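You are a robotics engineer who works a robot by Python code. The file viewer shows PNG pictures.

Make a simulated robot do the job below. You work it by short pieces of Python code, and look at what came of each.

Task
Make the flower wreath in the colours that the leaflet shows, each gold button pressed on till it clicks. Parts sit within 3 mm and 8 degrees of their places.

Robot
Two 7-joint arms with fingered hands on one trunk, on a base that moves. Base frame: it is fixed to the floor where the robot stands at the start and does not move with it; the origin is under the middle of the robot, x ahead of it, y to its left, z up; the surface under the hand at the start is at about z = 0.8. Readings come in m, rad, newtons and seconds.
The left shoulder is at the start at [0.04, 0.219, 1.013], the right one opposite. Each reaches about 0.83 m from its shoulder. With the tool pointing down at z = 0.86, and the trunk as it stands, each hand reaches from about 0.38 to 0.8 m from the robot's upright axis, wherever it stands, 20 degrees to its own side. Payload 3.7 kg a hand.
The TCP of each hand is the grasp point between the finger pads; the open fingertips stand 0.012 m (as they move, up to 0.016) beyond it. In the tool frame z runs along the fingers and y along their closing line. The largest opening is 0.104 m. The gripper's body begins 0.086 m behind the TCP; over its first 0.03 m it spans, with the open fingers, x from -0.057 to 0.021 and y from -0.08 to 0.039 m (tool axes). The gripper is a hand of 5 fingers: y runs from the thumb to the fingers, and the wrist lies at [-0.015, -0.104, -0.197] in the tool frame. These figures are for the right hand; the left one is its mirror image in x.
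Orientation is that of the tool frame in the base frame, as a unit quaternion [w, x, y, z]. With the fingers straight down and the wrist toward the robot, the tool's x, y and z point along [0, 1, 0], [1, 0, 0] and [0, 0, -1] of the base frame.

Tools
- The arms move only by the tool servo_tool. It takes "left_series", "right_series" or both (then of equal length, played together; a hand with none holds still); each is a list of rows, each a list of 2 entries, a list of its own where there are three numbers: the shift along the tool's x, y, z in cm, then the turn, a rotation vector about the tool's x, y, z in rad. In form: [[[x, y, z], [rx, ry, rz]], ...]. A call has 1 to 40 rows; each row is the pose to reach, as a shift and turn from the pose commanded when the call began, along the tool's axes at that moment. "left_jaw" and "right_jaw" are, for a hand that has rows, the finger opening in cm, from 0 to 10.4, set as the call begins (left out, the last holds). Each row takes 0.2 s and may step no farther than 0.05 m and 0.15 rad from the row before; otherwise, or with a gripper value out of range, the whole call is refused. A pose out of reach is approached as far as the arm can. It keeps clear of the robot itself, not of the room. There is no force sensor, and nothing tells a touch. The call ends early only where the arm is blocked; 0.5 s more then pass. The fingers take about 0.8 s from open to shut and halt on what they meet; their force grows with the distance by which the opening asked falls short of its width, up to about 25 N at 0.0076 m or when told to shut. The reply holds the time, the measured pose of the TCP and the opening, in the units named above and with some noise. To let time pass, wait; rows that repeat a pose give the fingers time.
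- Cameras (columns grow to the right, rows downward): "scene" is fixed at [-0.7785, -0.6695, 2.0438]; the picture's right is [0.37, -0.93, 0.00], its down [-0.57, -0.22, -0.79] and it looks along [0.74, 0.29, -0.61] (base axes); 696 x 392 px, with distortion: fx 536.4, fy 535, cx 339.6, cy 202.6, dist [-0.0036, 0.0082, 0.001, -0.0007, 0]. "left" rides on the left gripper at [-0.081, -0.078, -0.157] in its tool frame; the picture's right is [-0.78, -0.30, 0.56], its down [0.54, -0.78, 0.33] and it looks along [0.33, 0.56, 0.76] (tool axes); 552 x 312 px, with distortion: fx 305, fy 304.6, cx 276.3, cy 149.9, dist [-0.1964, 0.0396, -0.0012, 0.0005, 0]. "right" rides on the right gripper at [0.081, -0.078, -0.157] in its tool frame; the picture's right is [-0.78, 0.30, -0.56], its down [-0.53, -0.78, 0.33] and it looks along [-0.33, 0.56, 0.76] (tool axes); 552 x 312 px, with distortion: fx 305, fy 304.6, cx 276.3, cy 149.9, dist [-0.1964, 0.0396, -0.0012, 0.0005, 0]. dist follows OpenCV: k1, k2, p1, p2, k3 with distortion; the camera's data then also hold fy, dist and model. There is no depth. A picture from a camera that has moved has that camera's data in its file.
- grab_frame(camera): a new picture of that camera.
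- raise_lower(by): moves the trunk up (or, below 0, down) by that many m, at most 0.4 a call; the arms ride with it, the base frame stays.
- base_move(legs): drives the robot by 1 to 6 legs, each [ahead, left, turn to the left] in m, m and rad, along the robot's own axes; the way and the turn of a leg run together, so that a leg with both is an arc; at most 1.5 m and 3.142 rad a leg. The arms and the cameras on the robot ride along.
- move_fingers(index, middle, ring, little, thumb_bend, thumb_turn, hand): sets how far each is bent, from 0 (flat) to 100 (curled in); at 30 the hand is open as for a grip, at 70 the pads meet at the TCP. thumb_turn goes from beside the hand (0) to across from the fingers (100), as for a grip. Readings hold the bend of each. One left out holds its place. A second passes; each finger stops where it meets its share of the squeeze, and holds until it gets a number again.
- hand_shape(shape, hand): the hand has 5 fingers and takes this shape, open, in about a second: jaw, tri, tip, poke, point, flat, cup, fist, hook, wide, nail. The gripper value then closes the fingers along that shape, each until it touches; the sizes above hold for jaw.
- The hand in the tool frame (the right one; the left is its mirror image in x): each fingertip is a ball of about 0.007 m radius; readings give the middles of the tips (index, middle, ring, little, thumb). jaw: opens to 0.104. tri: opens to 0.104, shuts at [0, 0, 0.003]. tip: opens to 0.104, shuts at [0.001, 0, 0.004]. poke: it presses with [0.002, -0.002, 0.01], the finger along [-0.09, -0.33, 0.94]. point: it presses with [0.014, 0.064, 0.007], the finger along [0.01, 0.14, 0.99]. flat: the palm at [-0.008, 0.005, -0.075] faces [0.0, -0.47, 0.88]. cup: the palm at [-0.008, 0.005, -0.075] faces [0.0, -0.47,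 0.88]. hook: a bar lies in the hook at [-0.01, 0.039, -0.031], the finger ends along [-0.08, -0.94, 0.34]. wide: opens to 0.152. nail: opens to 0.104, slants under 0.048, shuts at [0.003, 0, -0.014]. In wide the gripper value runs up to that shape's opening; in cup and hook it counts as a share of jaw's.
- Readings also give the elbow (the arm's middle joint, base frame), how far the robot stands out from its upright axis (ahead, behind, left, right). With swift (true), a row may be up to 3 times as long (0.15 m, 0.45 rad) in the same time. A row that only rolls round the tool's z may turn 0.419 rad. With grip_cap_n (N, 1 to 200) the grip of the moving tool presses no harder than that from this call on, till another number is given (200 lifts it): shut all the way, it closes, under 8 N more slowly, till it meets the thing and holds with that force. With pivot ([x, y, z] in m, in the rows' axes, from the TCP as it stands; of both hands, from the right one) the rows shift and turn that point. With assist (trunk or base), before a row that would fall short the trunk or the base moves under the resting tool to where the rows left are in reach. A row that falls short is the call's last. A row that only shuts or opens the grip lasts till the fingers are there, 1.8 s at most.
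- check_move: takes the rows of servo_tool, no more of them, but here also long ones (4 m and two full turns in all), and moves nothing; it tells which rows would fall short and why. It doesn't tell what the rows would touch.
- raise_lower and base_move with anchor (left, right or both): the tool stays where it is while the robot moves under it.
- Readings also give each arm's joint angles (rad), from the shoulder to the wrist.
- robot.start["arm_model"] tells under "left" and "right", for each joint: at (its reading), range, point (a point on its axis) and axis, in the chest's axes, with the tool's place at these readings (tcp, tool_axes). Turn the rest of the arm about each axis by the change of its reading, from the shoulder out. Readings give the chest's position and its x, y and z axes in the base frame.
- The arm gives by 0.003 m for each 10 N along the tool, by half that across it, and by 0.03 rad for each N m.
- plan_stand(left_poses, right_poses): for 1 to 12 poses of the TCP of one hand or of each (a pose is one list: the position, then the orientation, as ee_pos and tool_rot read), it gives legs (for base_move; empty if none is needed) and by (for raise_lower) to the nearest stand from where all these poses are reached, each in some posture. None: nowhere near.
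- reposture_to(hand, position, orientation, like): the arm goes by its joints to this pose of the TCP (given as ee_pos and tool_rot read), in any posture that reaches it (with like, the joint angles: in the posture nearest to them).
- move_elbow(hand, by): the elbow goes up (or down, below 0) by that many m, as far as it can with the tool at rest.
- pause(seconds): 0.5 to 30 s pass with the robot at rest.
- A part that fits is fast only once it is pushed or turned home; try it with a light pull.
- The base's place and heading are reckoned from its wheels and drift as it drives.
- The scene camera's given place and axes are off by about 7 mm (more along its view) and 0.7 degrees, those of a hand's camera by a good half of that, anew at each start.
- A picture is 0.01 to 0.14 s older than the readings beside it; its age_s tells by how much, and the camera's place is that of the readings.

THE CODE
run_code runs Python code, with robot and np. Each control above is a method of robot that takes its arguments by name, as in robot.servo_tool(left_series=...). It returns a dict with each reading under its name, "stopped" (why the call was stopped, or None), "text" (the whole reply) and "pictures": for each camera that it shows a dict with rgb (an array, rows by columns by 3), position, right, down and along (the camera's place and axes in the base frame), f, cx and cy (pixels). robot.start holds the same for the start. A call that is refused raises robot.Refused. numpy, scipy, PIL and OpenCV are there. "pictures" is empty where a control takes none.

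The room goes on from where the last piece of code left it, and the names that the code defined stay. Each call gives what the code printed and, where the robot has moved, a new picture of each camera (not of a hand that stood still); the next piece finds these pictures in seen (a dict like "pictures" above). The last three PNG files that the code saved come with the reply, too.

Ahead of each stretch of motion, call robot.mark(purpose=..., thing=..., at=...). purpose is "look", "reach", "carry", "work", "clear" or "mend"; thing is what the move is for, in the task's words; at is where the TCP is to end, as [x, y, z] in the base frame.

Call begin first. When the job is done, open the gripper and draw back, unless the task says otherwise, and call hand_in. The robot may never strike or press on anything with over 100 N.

Request:
begin()

```text
The code runs in /workdir/runs/start0.
time_s: 0.0
left_ee_pos: [0.5393, 0.1665, 1.061]
left_tool_rot: [0.0, 0.707, 0.707, -0.001]
left_gripper_width: 0.1037
left_shape: jaw
left_bend: [30.0, 30.0, 30.0, 30.0, 30.0, 97.0]
left_fingertips: [[-0.0057, 0.0578, 0.0034], [0.0112, 0.0594, 0.0045], [0.0286, 0.06, 0.0001], [0.0431, 0.0571, -0.0187], [0.0001, -0.0595, 0.0018]]
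left_joint angles: [1.611, 0.457, -0.744, 1.539, 0.955, -2.004, 0.712]
left_elbow: [0.3305, 0.347, 1.0399]
right_ee_pos: [0.4348, -0.2308, 1.1312]
right_tool_rot: [0.0, 0.707, 0.707, 0.0]
right_gripper_width: 0.1036
right_shape: jaw
right_bend: [30.0, 30.0, 30.0, 30.0, 30.0, 97.0]
right_fingertips: [[0.0065, 0.0581, 0.003], [-0.0106, 0.0589, 0.004], [-0.0278, 0.0587, -0.0001], [-0.0431, 0.0567, -0.0191], [-0.0005, -0.0584, 0.0026]]
right_joint angles: [1.981, 0.791, -0.977, 1.723, -1.682, 2.011, -2.285]
right_elbow: [0.2517, -0.4315, 1.1153]
trunk travel left (down, up): [-0.25, 0.221]
robot x, y, heading: [-0.0015, 0.001, 0.003]
stands out: [0.617, 0.419, 0.425, 0.512]
chest position: [0.0015, -0.0011, 1.0131]
chest axes: [[1.0, 0.0, -0.0018], [0.0, 1.0, 0.0004], [0.0018, -0.0004, 1.0]]
at 0 s; pictures: scene, right, left
```

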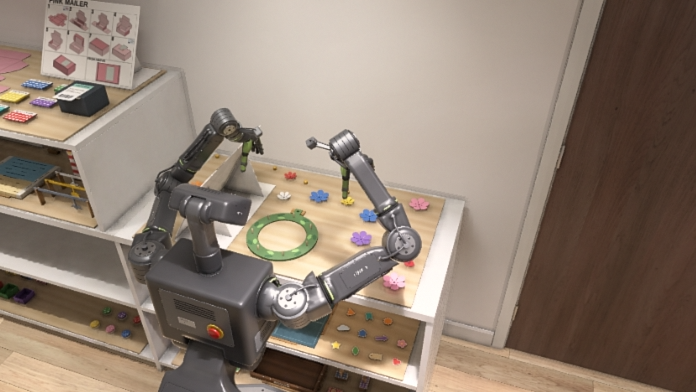

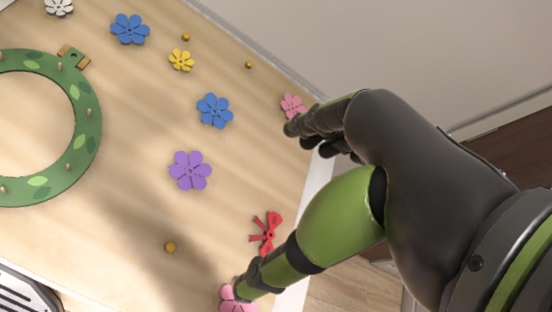

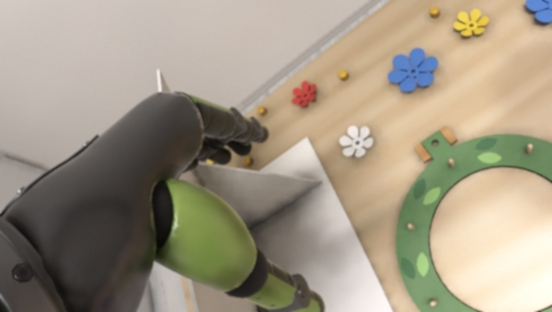

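```python
from PIL import Image
import cv2, json
print(robot.start.keys())
P=robot.start['pictures']
for k,v in P.items():
    print(k,{a:(b if a!='rgb' else b.shape) for a,b in v.items()})
def up(img,box=None,s=3,name='a.png'):
    im=Image.fromarray(img)
    if box: im=im.crop(box)
    im=im.resize((int(im.width*s),int(im.height*s)),Image.LANCZOS); im.save(name)
up(P['scene']['rgb'],(170,110,470,330),5,'s.png')
up(P['right']['rgb'],None,3,'r.png')
up(P['left']['rgb'],None,3,'l.png')
print(robot.start['arm_model'])
print([m for m in dir(robot) if not m.startswith('_')])
```

```text
dict_keys(['stopped', 'text', 'time_s', 'left_ee_pos', 'left_tool_rot', 'left_gripper_width', 'left_shape', 'left_bend', 'left_fingertips', 'left_joint angles', 'left_elbow', 'right_ee_pos', 'right_tool_rot', 'right_gripper_width', 'right_shape', 'right_bend', 'right_fingertips', 'right_joint angles', 'right_elbow', 'trunk travel left (down, up)', 'robot x, y, heading', 'stands out', 'chest position', 'chest axes', 'pictures', 'arm_model'])
scene {'position': array([-0.7785, -0.6695,  2.0438]), 'right': array([ 0.3663, -0.9305,  0.    ]), 'down': array([-0.5686, -0.2238, -0.7916]), 'along': array([ 0.7366,  0.2899, -0.6111]), 'f': 536.4, 'cx': 339.6, 'cy': 202.6, 'fy': 535.0, 'dist': array([-0.0036,  0.0082,  0.001 , -0.0007,  0.    ]), 'model': 'radial', 'age_s': 0.04, 'rgb': (392, 696, 3)}
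right {'position': array([ 0.3577, -0.1481,  1.2881]), 'right': array([ 0.2968, -0.7761,  0.5564]), 'down': array([-0.7769, -0.5351, -0.3318]), 'along': array([ 0.5552, -0.3338, -0.7618]), 'f': 305.0, 'cx': 276.3, 'cy': 149.9, 'fy': 304.6, 'dist': array([-0.1964,  0.0396, -0.0012,  0.0005,  0.    ]), 'model': 'radial', 'age_s': 0.044, 'rgb': (312, 552, 3)}
left {'position': array([0.462 , 0.0876, 1.219 ]), 'right': array([-0.2953, -0.7764, -0.5567]), 'down': array([-0.7776,  0.5338, -0.332 ]), 'along': array([ 0.555 ,  0.3349, -0.7615]), 'f': 305.0, 'cx': 276.3, 'cy': 149.9, 'fy': 304.6, 'dist': array([-0.1964,  0.0396, -0.0012,  0.0005,  0.    ]), 'model': 'radial', 'age_s': 0.023, 'rgb': (312, 552, 3)}
{'left': {'at': [1.61059, 0.45658, -0.74316, 1.5399, 0.95435, -2.00277, 0.71192], 'range': [[-1.15192, 2.96706], [-0.40143, 2.56563], [-2.56563, 2.56563], [0.03491, 2.51327], [-2.86234, 2.86234], [-2.00713, 2.00713], [-3.00197, 3.00197]], 'point': [[0.0382, 0.1511, 0.0006], [0.0382, 0.2196, 0.0006], [0.1235, 0.2616, 0.0041], [0.328, 0.3473, 0.0273], [0.3734, 0.301, 0.0978], [0.4322, 0.1829, 0.2469], [0.4654, 0.1829, 0.2031]], 'axis': [[0.0, -1.0, 0.0004], [-0.0415, 0.0004, 0.9991], [-0.8968, -0.441, -0.0371], [0.3525, -0.6612, -0.6622], [-0.2951, 0.593, -0.7492], [-0.5208, -0.7572, -0.3942], [-0.6038, 0.0004, 0.7971]], 'slides': [False, False, False, False, False, False, False], 'tcp': [0.5371, 0.1678, 0.0499], 'tool_axes': [[0.0001, 1.0, -0.0004], [1.0, -0.0001, 0.0025], [0.0025, -0.0004, -1.0]]}, 'right': {'at': [1.98165, 0.79063, -0.97738, 1.72194, -1.6832, 2.01114, -2.28516], 'range': [[-1.15192, 2.96706], [-0.40143, 2.56563], [-2.56563, 2.56563], [0.03491, 2.51327], [-2.86234, 2.86234], [-2.00713, 2.00713], [-3.00197, 3.00197]], 'point': [[0.0382, -0.1502, 0.0007],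 [0.0382, -0.2187, 0.0008], [0.0995, -0.2863, 0.0276], [0.2489, -0.4325, 0.1053], [0.2827, -0.3807, 0.1785], [0.3255, -0.2445, 0.3173], [0.3587, -0.2446, 0.2735]], 'axis': [[0.0, -1.0, 0.0004], [0.401, -0.0004, -0.9161], [0.6443, -0.7107, 0.2824], [-0.6966, -0.3931, 0.6002], [0.215, 0.6838, 0.6973], [-0.602, 0.655, -0.4567], [0.604, -0.0006, -0.797]], 'slides': [False, False, False, False, False, False, False], 'tcp': [0.4305, -0.2297, 0.1203], 'tool_axes': [[0.0001, 1.0, -0.0006], [1.0, -0.0001, 0.0027], [0.0027, -0.0006, -1.0]]}}
['Refused', 'start']
at 0 s; pictures: s.png, r.png, l.png
```

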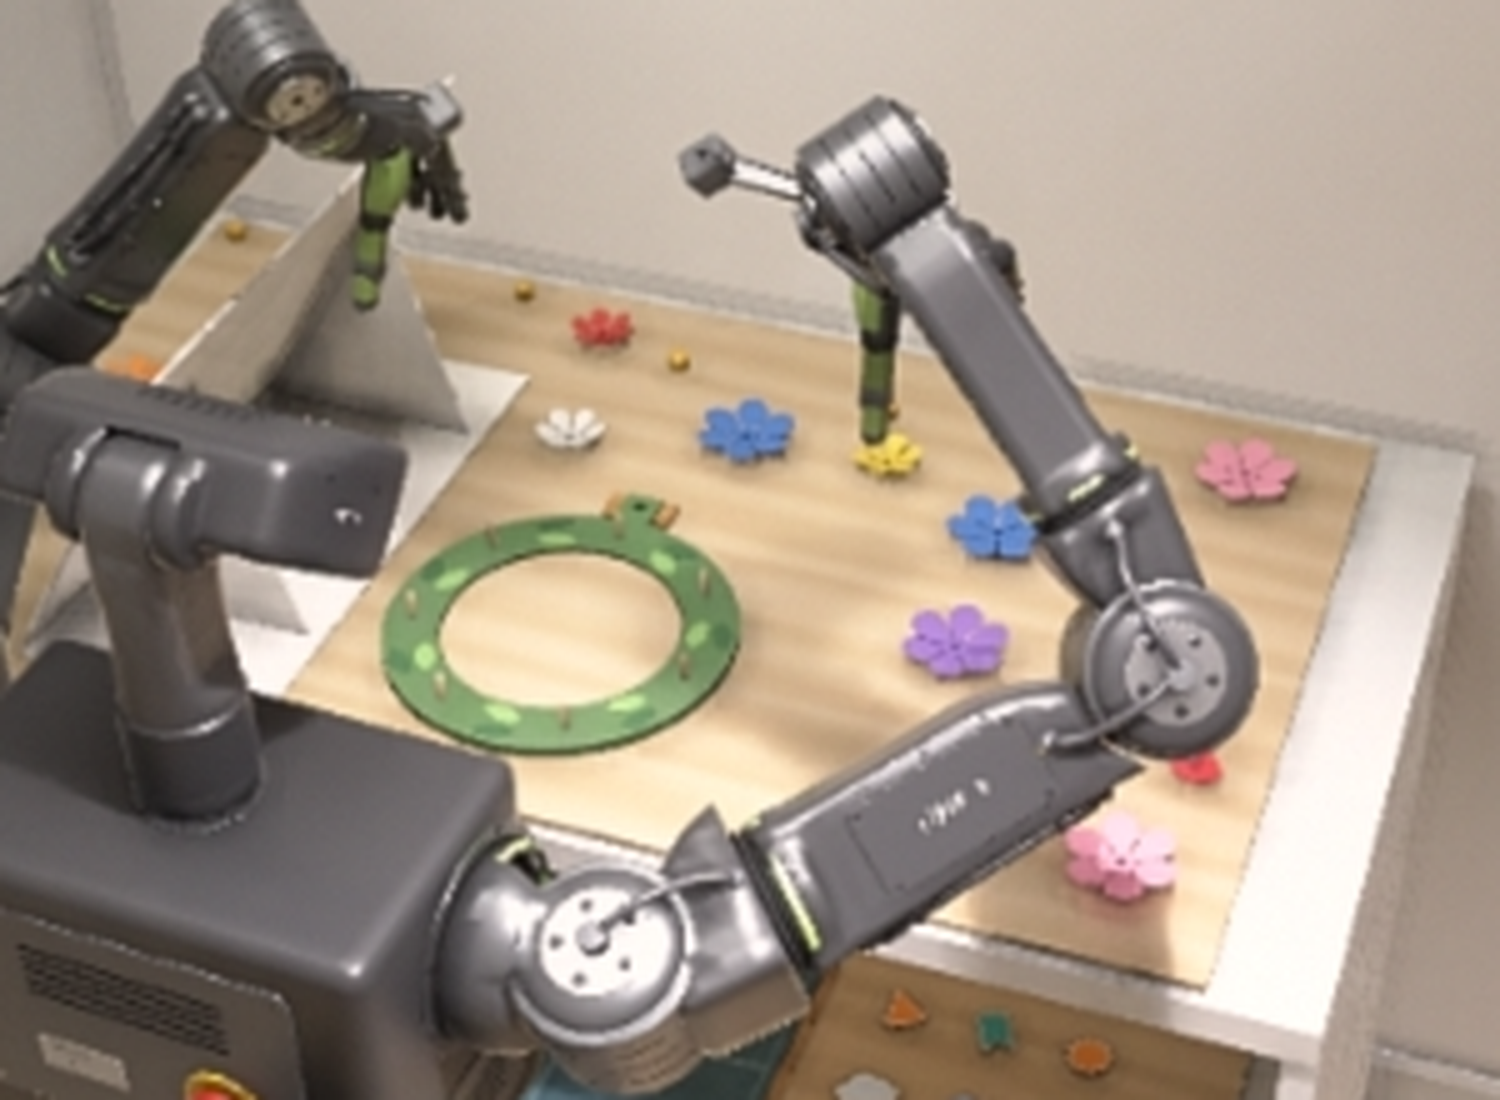

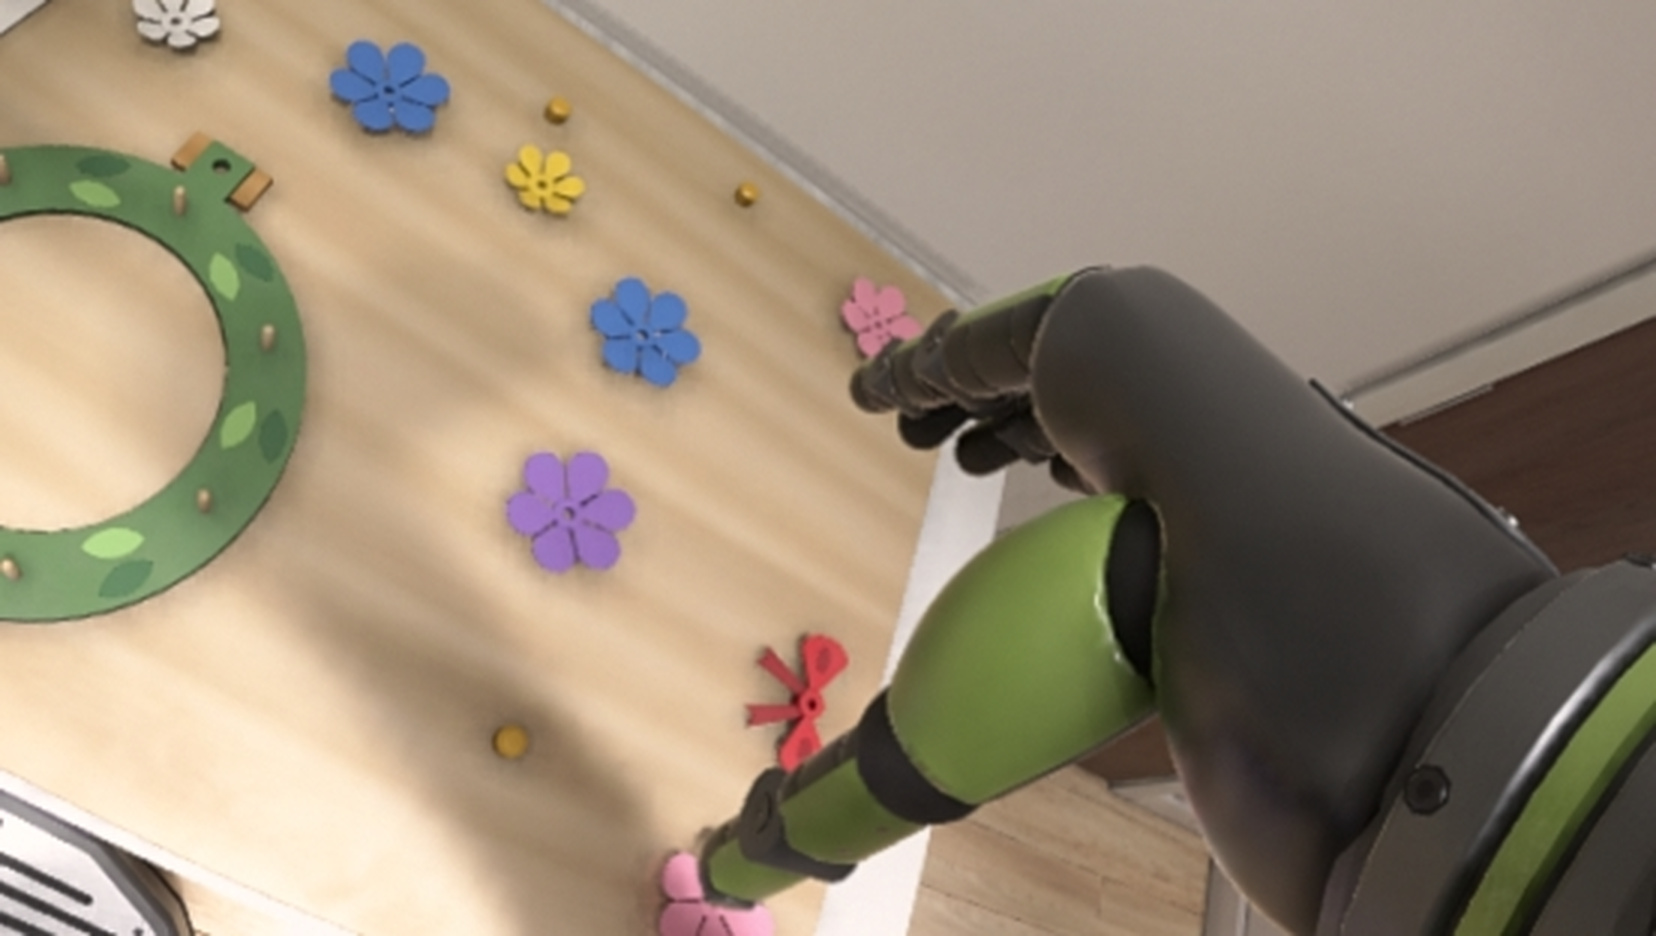

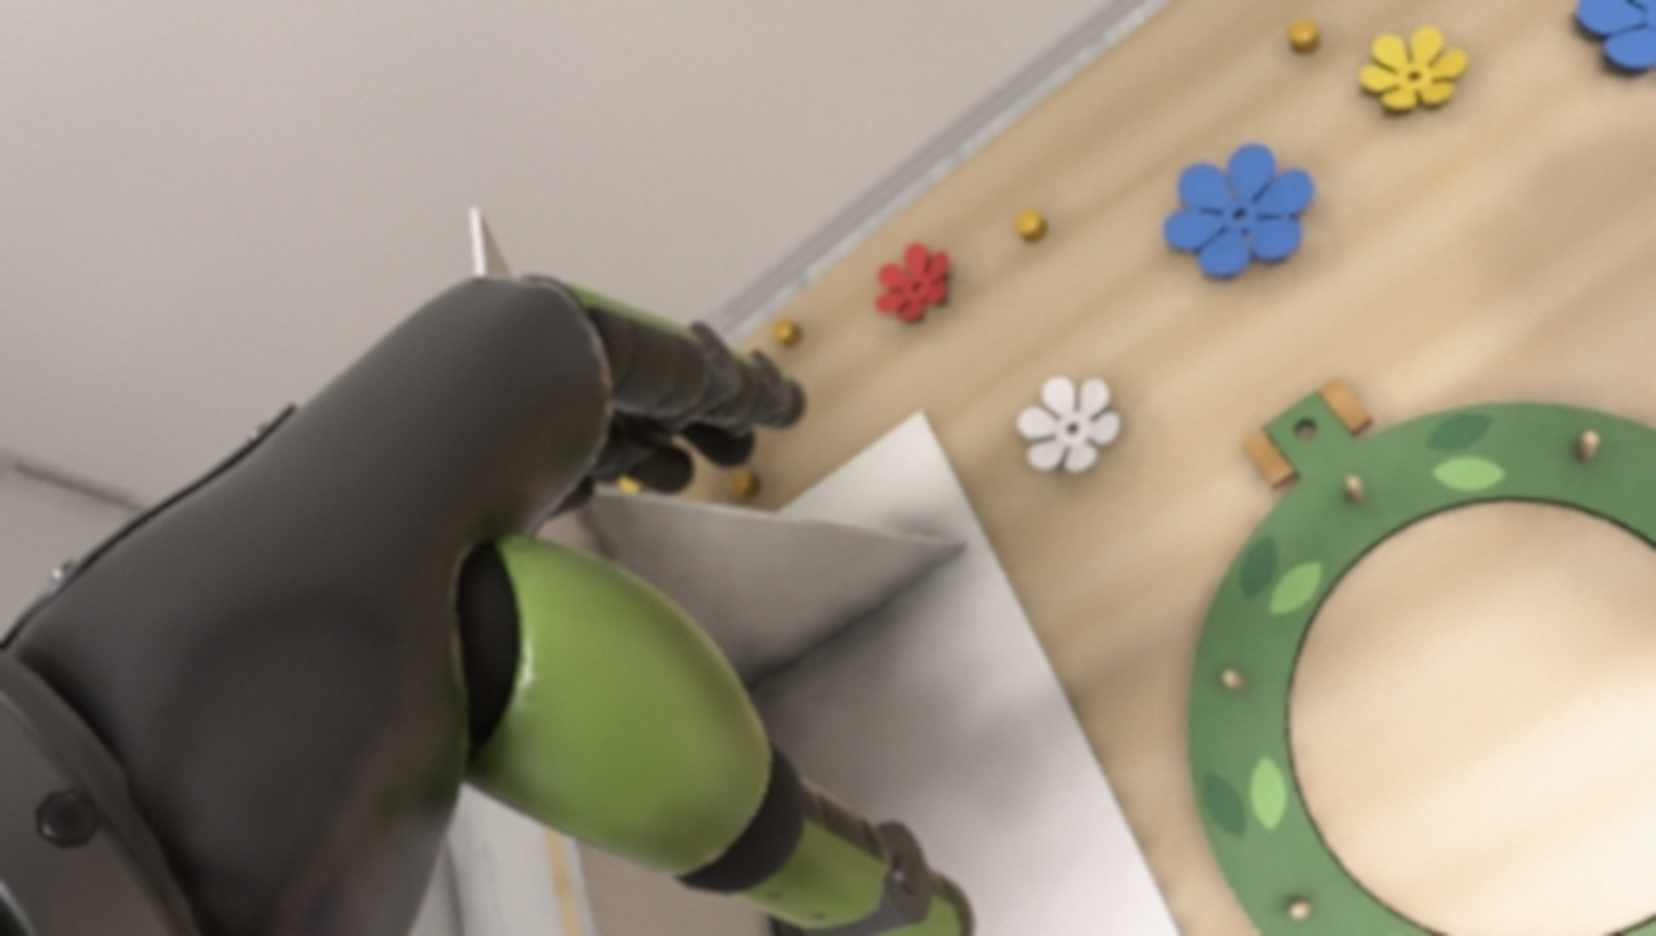

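```python
from scipy.spatial.transform import Rotation as Rot
def camR(c): return np.array([c['right'],c['down'],c['along']],float)
def K(c): return np.array([[c['f'],0,c['cx']],[0,c.get('fy',c['f']),c['cy']],[0,0,1.]])
def proj(c,X):
    X=np.asarray(X,float); sh=X.shape[:-1]
    Y=(X.reshape(-1,3)-c['position'])@camR(c).T
    x=Y[:,0]/Y[:,2]; y=Y[:,1]/Y[:,2]; r2=x*x+y*y
    k1,k2,p1,p2,k3=c['dist']
    d=1+k1*r2+k2*r2*r2+k3*r2**3
    xd=x*d+2*p1*x*y+p2*(r2+2*x*x); yd=y*d+p1*(r2+2*y*y)+2*p2*x*y
    uv=np.stack([xd*c['f']+c['cx'],yd*c['fy']+c['cy']],-1)
    uv[Y[:,2]<=0.01]=-1e4
    return uv.reshape(sh+(2,))
def ray(c,uv):
    p=cv2.undistortPointsIter(np.array(uv,float).reshape(-1,1,2),K(c),np.array(c['dist'],float),None,None,(3,100,1e-9)).reshape(-1,2)
    d=np.c_[p,np.ones(len(p))]@camR(c)
    d/=np.linalg.norm(d,axis=1)[:,None]
    return d[0] if np.ndim(uv)==1 else d
def back(c,uv,z):
    d=ray(c,uv); t=(z-c['position'][2])/d[...,2]
    return c['position']+d*np.asarray(t)[...,None]
def tri(obs):
    A=np.zeros((3,3)); b=np.zeros(3)
    for c,uv in obs:
        d=ray(c,uv); M=np.eye(3)-np.outer(d,d); A+=M; b+=M@c['position']
    X=np.linalg.solve(A,b)
    return X,[np.round(proj(c,X)-uv,1) for c,uv in obs]
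def top(c,z,x0,x1,y0,y1,res=0.0006,name=None,grid=0.05):
    xs=np.arange(x1,x0,-res); ys=np.arange(y1,y0,-res)
    G=np.stack(np.broadcast_arrays(xs[:,None],ys[None,:],z),-1)
    uv=proj(c,G).astype(np.float32)
    im=cv2.remap(c['rgb'],uv[...,0],uv[...,1],cv2.INTER_CUBIC)
    if grid:
        for x in np.arange(np.ceil(x0/grid)*grid,x1,grid):
            r=int(round((x1-x)/res)); cv2.line(im,(0,r),(12,r),(0,0,0),1); cv2.putText(im,'%.3f'%x,(14,r+4),0,0.4,(0,0,0),1)
            for y in np.arange(np.ceil(y0/grid)*grid,y1,grid):
                q=int(round((y1-y)/res)); cv2.drawMarker(im,(q,r),(0,0,0),0,5,1)
        for y in np.arange(np.ceil(y0/grid)*grid,y1,grid):
            q=int(round((y1-y)/res)); cv2.putText(im,'%.3f'%y,(q-18,12),0,0.4,(0,0,0),1)
    if name: Image.fromarray(im).save(name)
    return im
S0=P
for n,a,b,s in [('white',(175/3,20/3),(1072/3,428/3),(170+571/5,110+430/5)),('blue1',(389/3,91/3),(1239/3,213/3),(170+747/5,110+434/5)),('yellow',(542/3,184/3),(1414/3,75/3),(170+887/5,110+458/5)),('hole',(221/3,165/3),(1305/3,429/3),(170+640/5,110+506/5)),('btn',(557/3,109/3),(1303/3,35/3),None)]:
    o=[(P['right'],np.array(a)-.33),(P['left'],np.array(b)-.33)]
    print(n,tri(o))
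    if s: print('   ',tri(o+[(P['scene'],np.array(s)-.4)]))
top(P['scene'],0.80,0.2,0.9,-0.55,0.65,0.0008,'s.png')
top(P['right'],0.80,0.2,0.9,-0.55,0.35,0.0007,'r.png')
top(P['left'],0.80,0.2,0.9,-0.35,0.65,0.0007,'l.png')
```

```text
white (array([0.68994206, 0.13832603, 0.80953162]), [array([-1.3,  1. ]), array([-0.6, -1.9])])
    (array([0.69773957, 0.1434914 , 0.7930896 ]), [array([-0.7,  3.4]), array([-1.9, -0.1]), array([ 0.4, -1. ])])
blue1 (array([0.7373896 , 0.0094913 , 0.81283265]), [array([-0.6,  0.5]), array([-0.4, -0.8])])
    (array([0.74367193, 0.01122069, 0.79758564]), [array([-0.9,  3.2]), array([-1.5,  2.5]), array([ 1. , -1.9])])
yellow (array([ 0.74161239, -0.10244348,  0.81941924]), [array([-0.5,  0.5]), array([-0.3, -0.7])])
    (array([ 0.74647114, -0.1035952 ,  0.80568988]), [array([-1. ,  3.2]), array([-1.1,  2.9]), array([ 1. , -2.2])])
hole (array([0.62129039, 0.04676573, 0.81848417]), [array([-1.7,  1.2]), array([-0.7, -2.5])])
    (array([0.62735852, 0.04970477, 0.79889994]), [array([-1.1,  4.7]), array([-3.1,  0.4]), array([ 0.7, -1.5])])
btn (array([ 0.80345556, -0.0790125 ,  0.81876837]), [array([-0.2,  0.2]), array([-0.2, -0.3])])
at 0 s; pictures: s.png, r.png, l.png
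```

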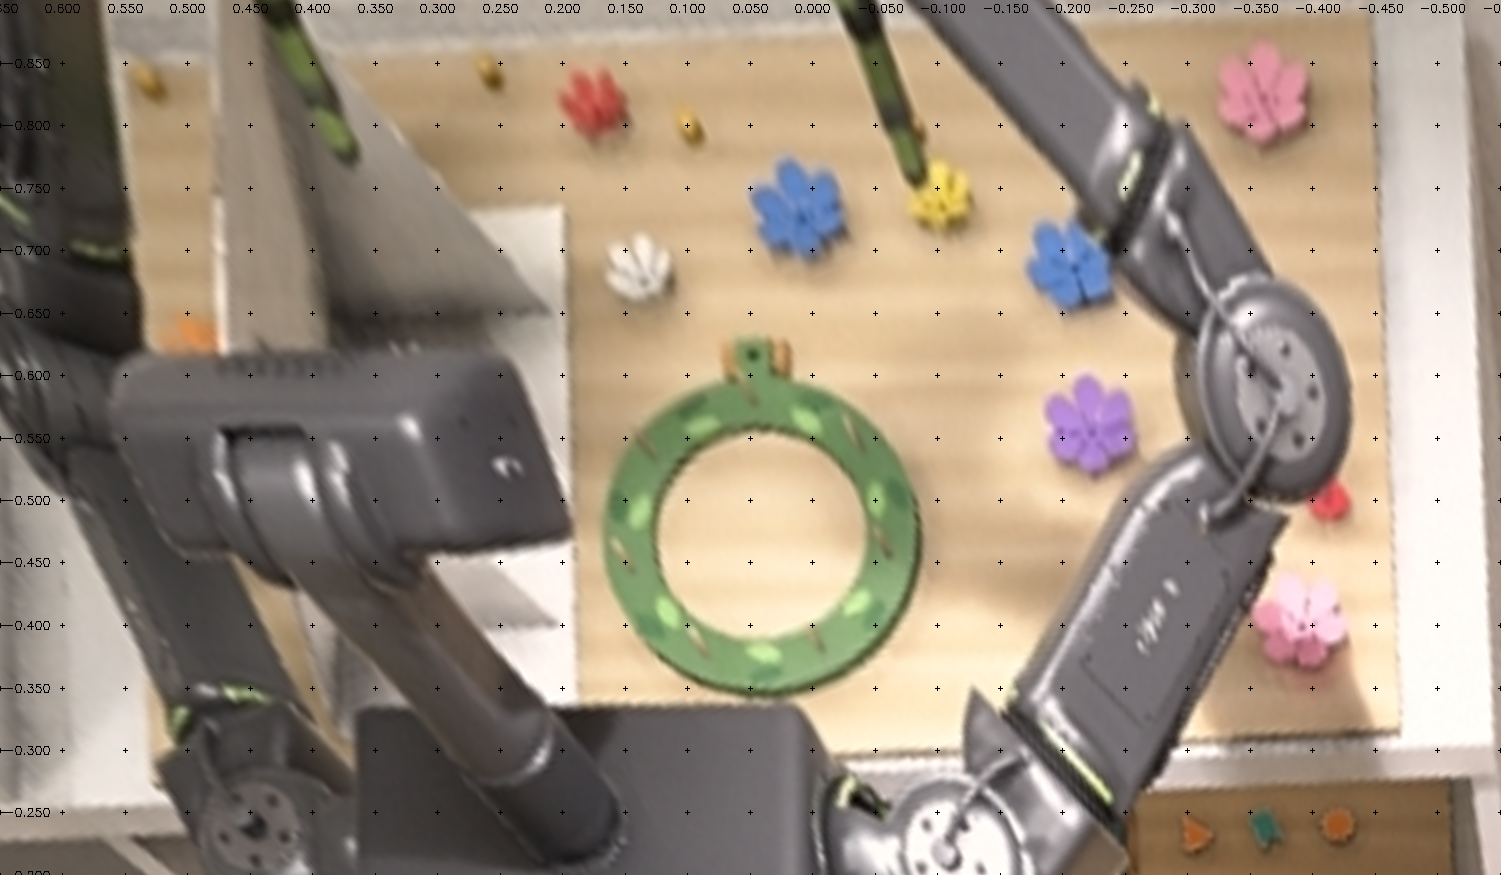

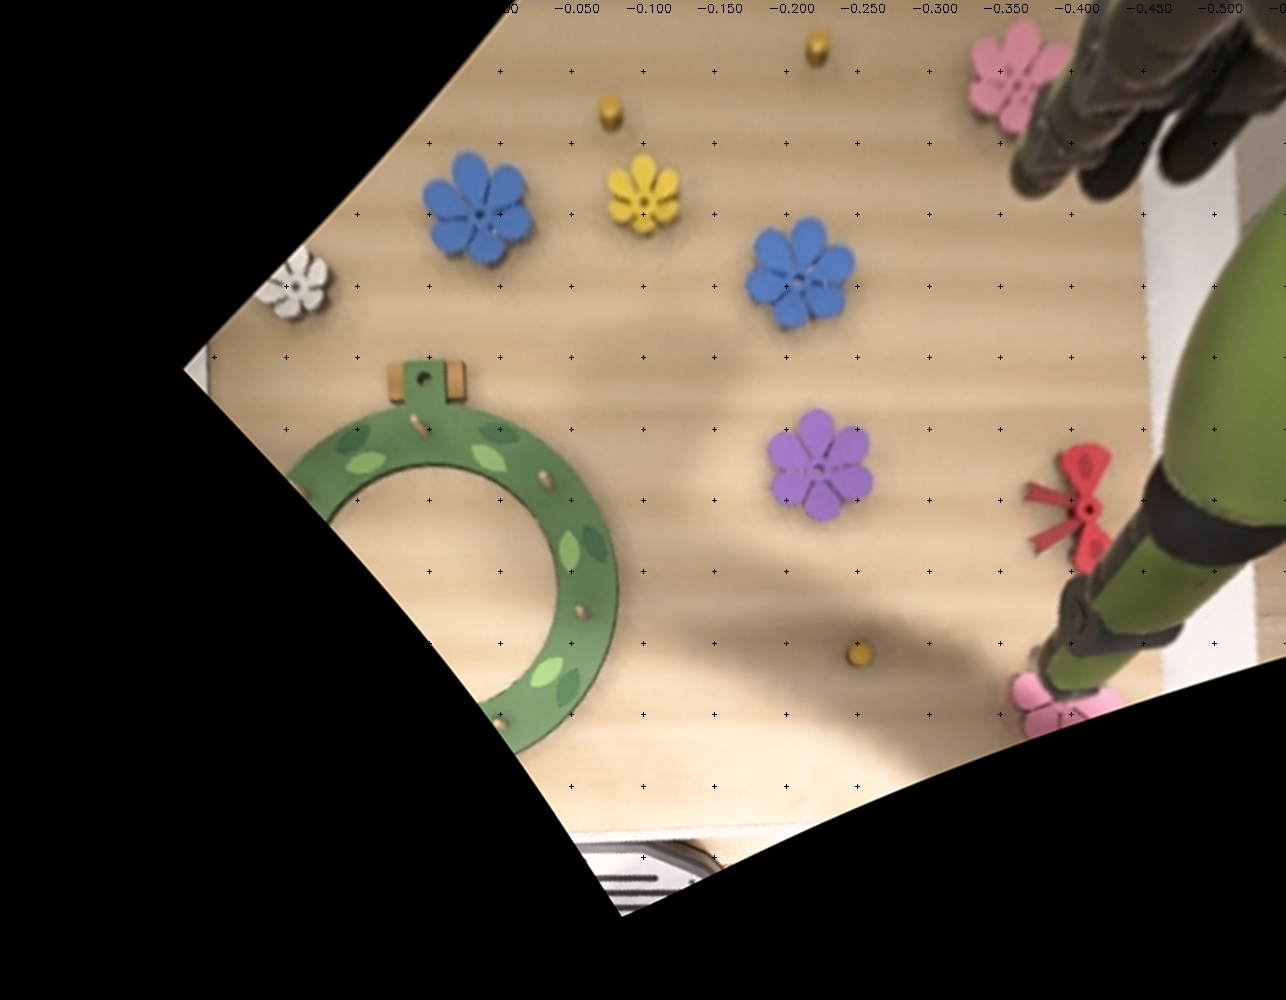

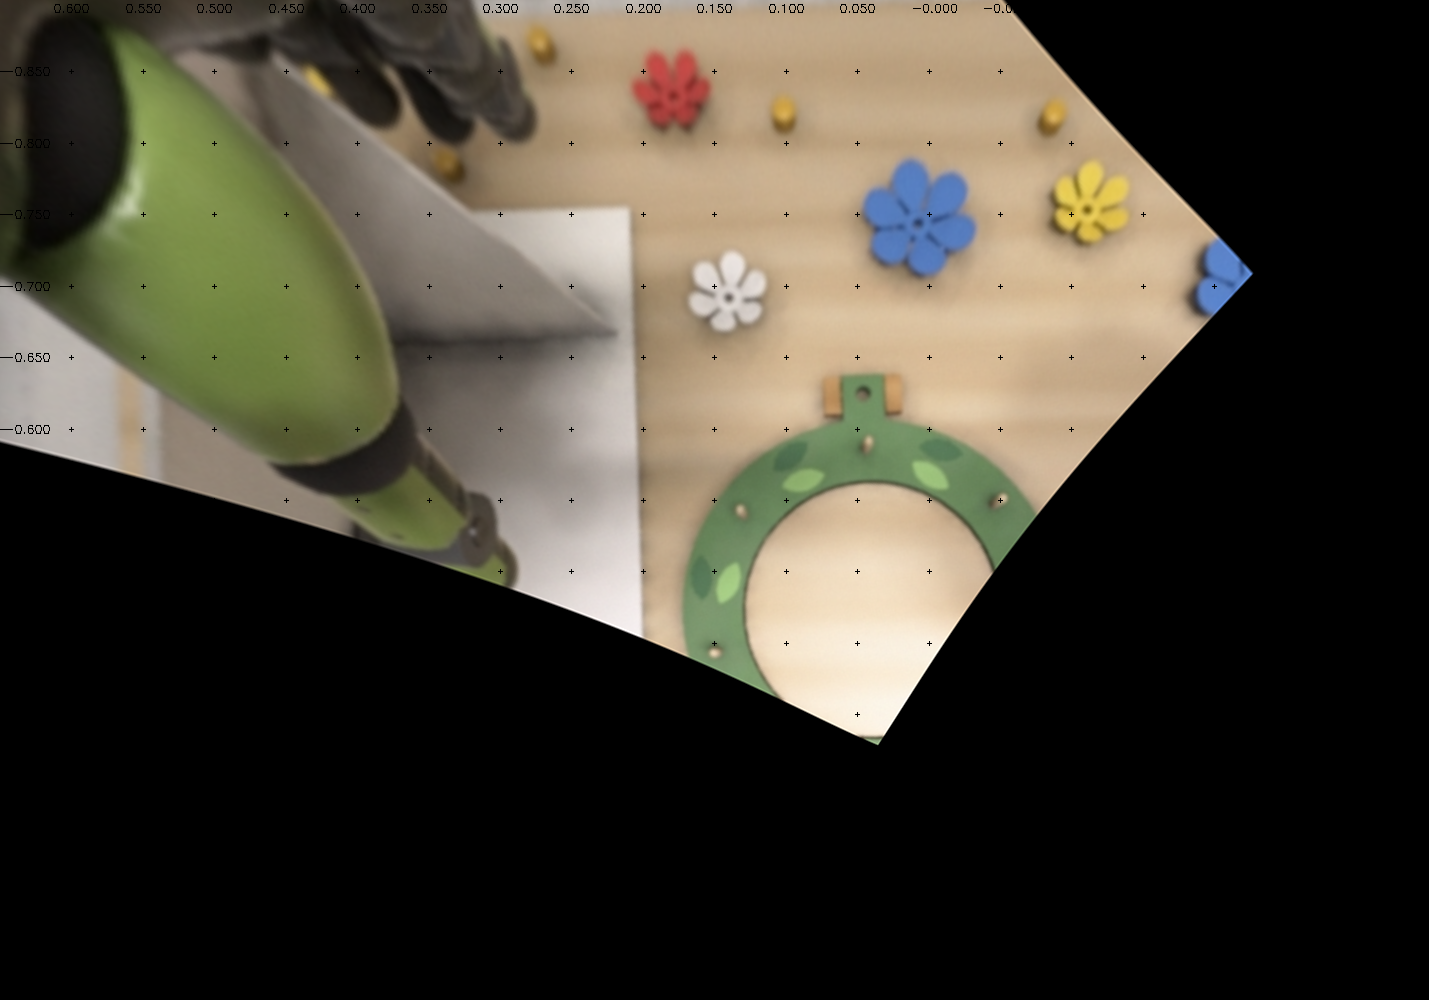

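```python
up(P['scene']['rgb'],(0,0,300,300),5,'s.png')
print(tri([(P['left'],np.array([476/3,209/3])),(P['scene'],np.array([170+447/5,110+80/5]))]))
for n,uv in [('shelf top front right corner',(75,145)),('shelf top back right',(183,69)),('shelf bottom front',(100,233))]:
    print(n,[np.round(back(P['scene'],uv,z),3) for z in (0.8,1.0,1.1,1.15,1.2)])
```

```text
(array([0.56792914, 0.1456318 , 1.16583001]), [array([ 2.9, -2.6]), array([-0.4, -0.1])])
shelf top front right corner [array([0.682, 1.159, 0.8  ]), array([0.447, 0.865, 1.   ]), array([0.33 , 0.718, 1.1  ]), array([0.271, 0.645, 1.15 ]), array([0.212, 0.571, 1.2  ])]
shelf top back right [array([1.545, 1.189, 0.8  ]), array([1.171, 0.89 , 1.   ]), array([0.984, 0.741, 1.1  ]), array([0.891, 0.666, 1.15 ]), array([0.798, 0.592, 1.2  ])]
shelf bottom front [array([0.247, 0.644, 0.8  ]), array([0.082, 0.433, 1.   ]), array([-0.   ,  0.327,  1.1  ]), array([-0.041,  0.274,  1.15 ]), array([-0.083,  0.222,  1.2  ])]
at 0 s; pictures: s.png
```

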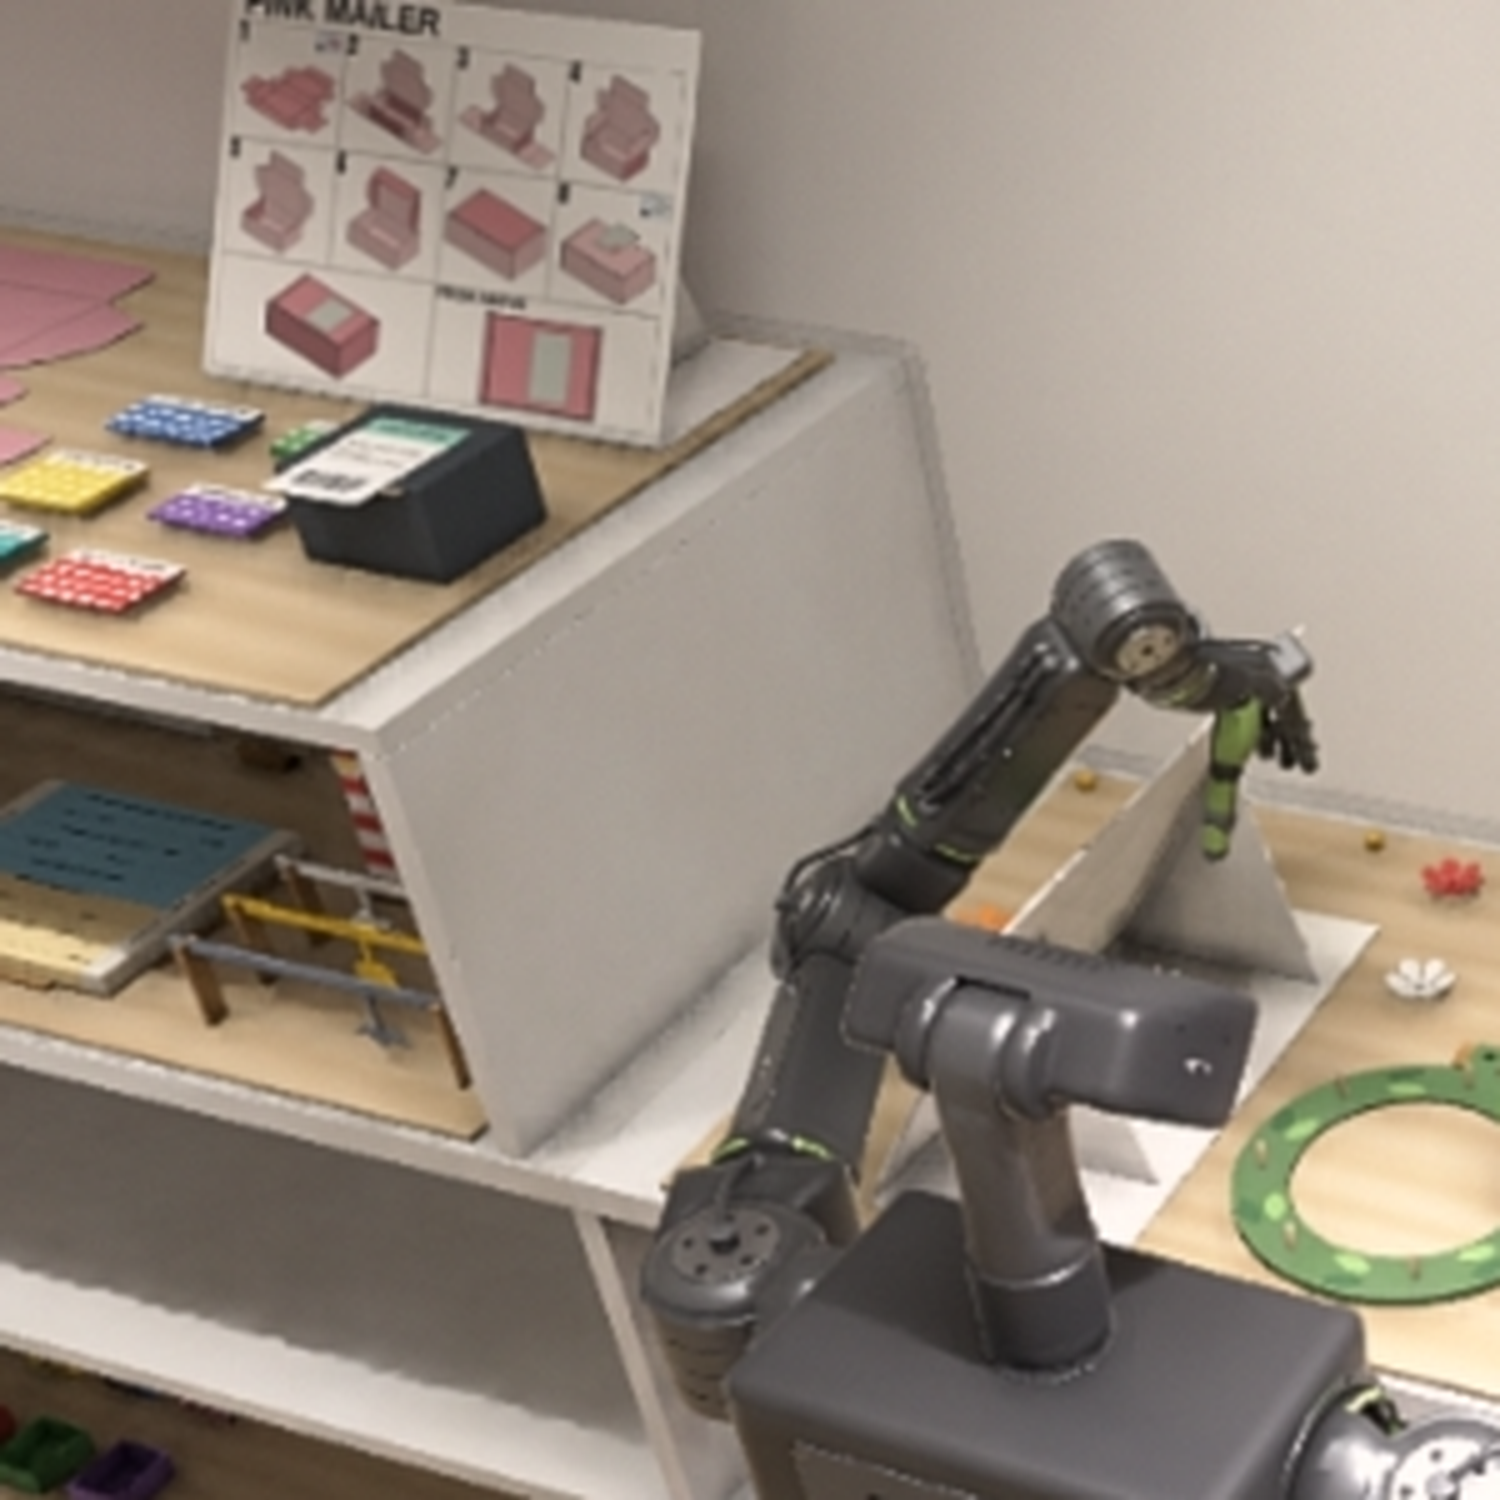

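```python
def backx(c,uv,x,ax=0):
    d=ray(c,uv); t=(x-c['position'][ax])/d[ax]; return c['position']+d*t
for x in (0.7,0.73,0.755,0.78):
    print(x,backx(P['left'],(158.5,69.5),x).round(3),backx(P['scene'],(259.8,125.5),x).round(3))
for y in (0.28,0.3,0.32,0.34):
    print(y,[backx(P['scene'],uv,y,1).round(3) for uv in [(202,187),(242,146.5),(259.8,125.5)]])
print(back(P['scene'],(175,239.5),0.8))
up(P['scene']['rgb'],(150,100,300,260),9,'s.png')
up(P['left']['rgb'],(100,40,400,312),5,'l.png')
```

```text
0.7 [0.7   0.222 1.1  ] [0.7   0.222 1.082]
0.73 [0.73  0.239 1.085] [0.73  0.24  1.063]
0.755 [0.755 0.253 1.072] [0.755 0.255 1.046]
0.78 [0.78  0.267 1.06 ] [0.78 0.27 1.03]
0.28 [array([0.391, 0.28 , 1.   ]), array([0.657, 0.28 , 1.005]), array([0.797, 0.28 , 1.019])]
0.3 [array([0.416, 0.3  , 0.978]), array([0.687, 0.3  , 0.983]), array([0.83 , 0.3  , 0.998])]
0.32 [array([0.441, 0.32 , 0.956]), array([0.717, 0.32 , 0.961]), array([0.863, 0.32 , 0.976])]
0.34 [array([0.465, 0.34 , 0.935]), array([0.747, 0.34 , 0.939]), array([0.896, 0.34 , 0.955])]
[0.31487342 0.37672984 0.8       ]
at 0 s; pictures: s.png, l.png
```

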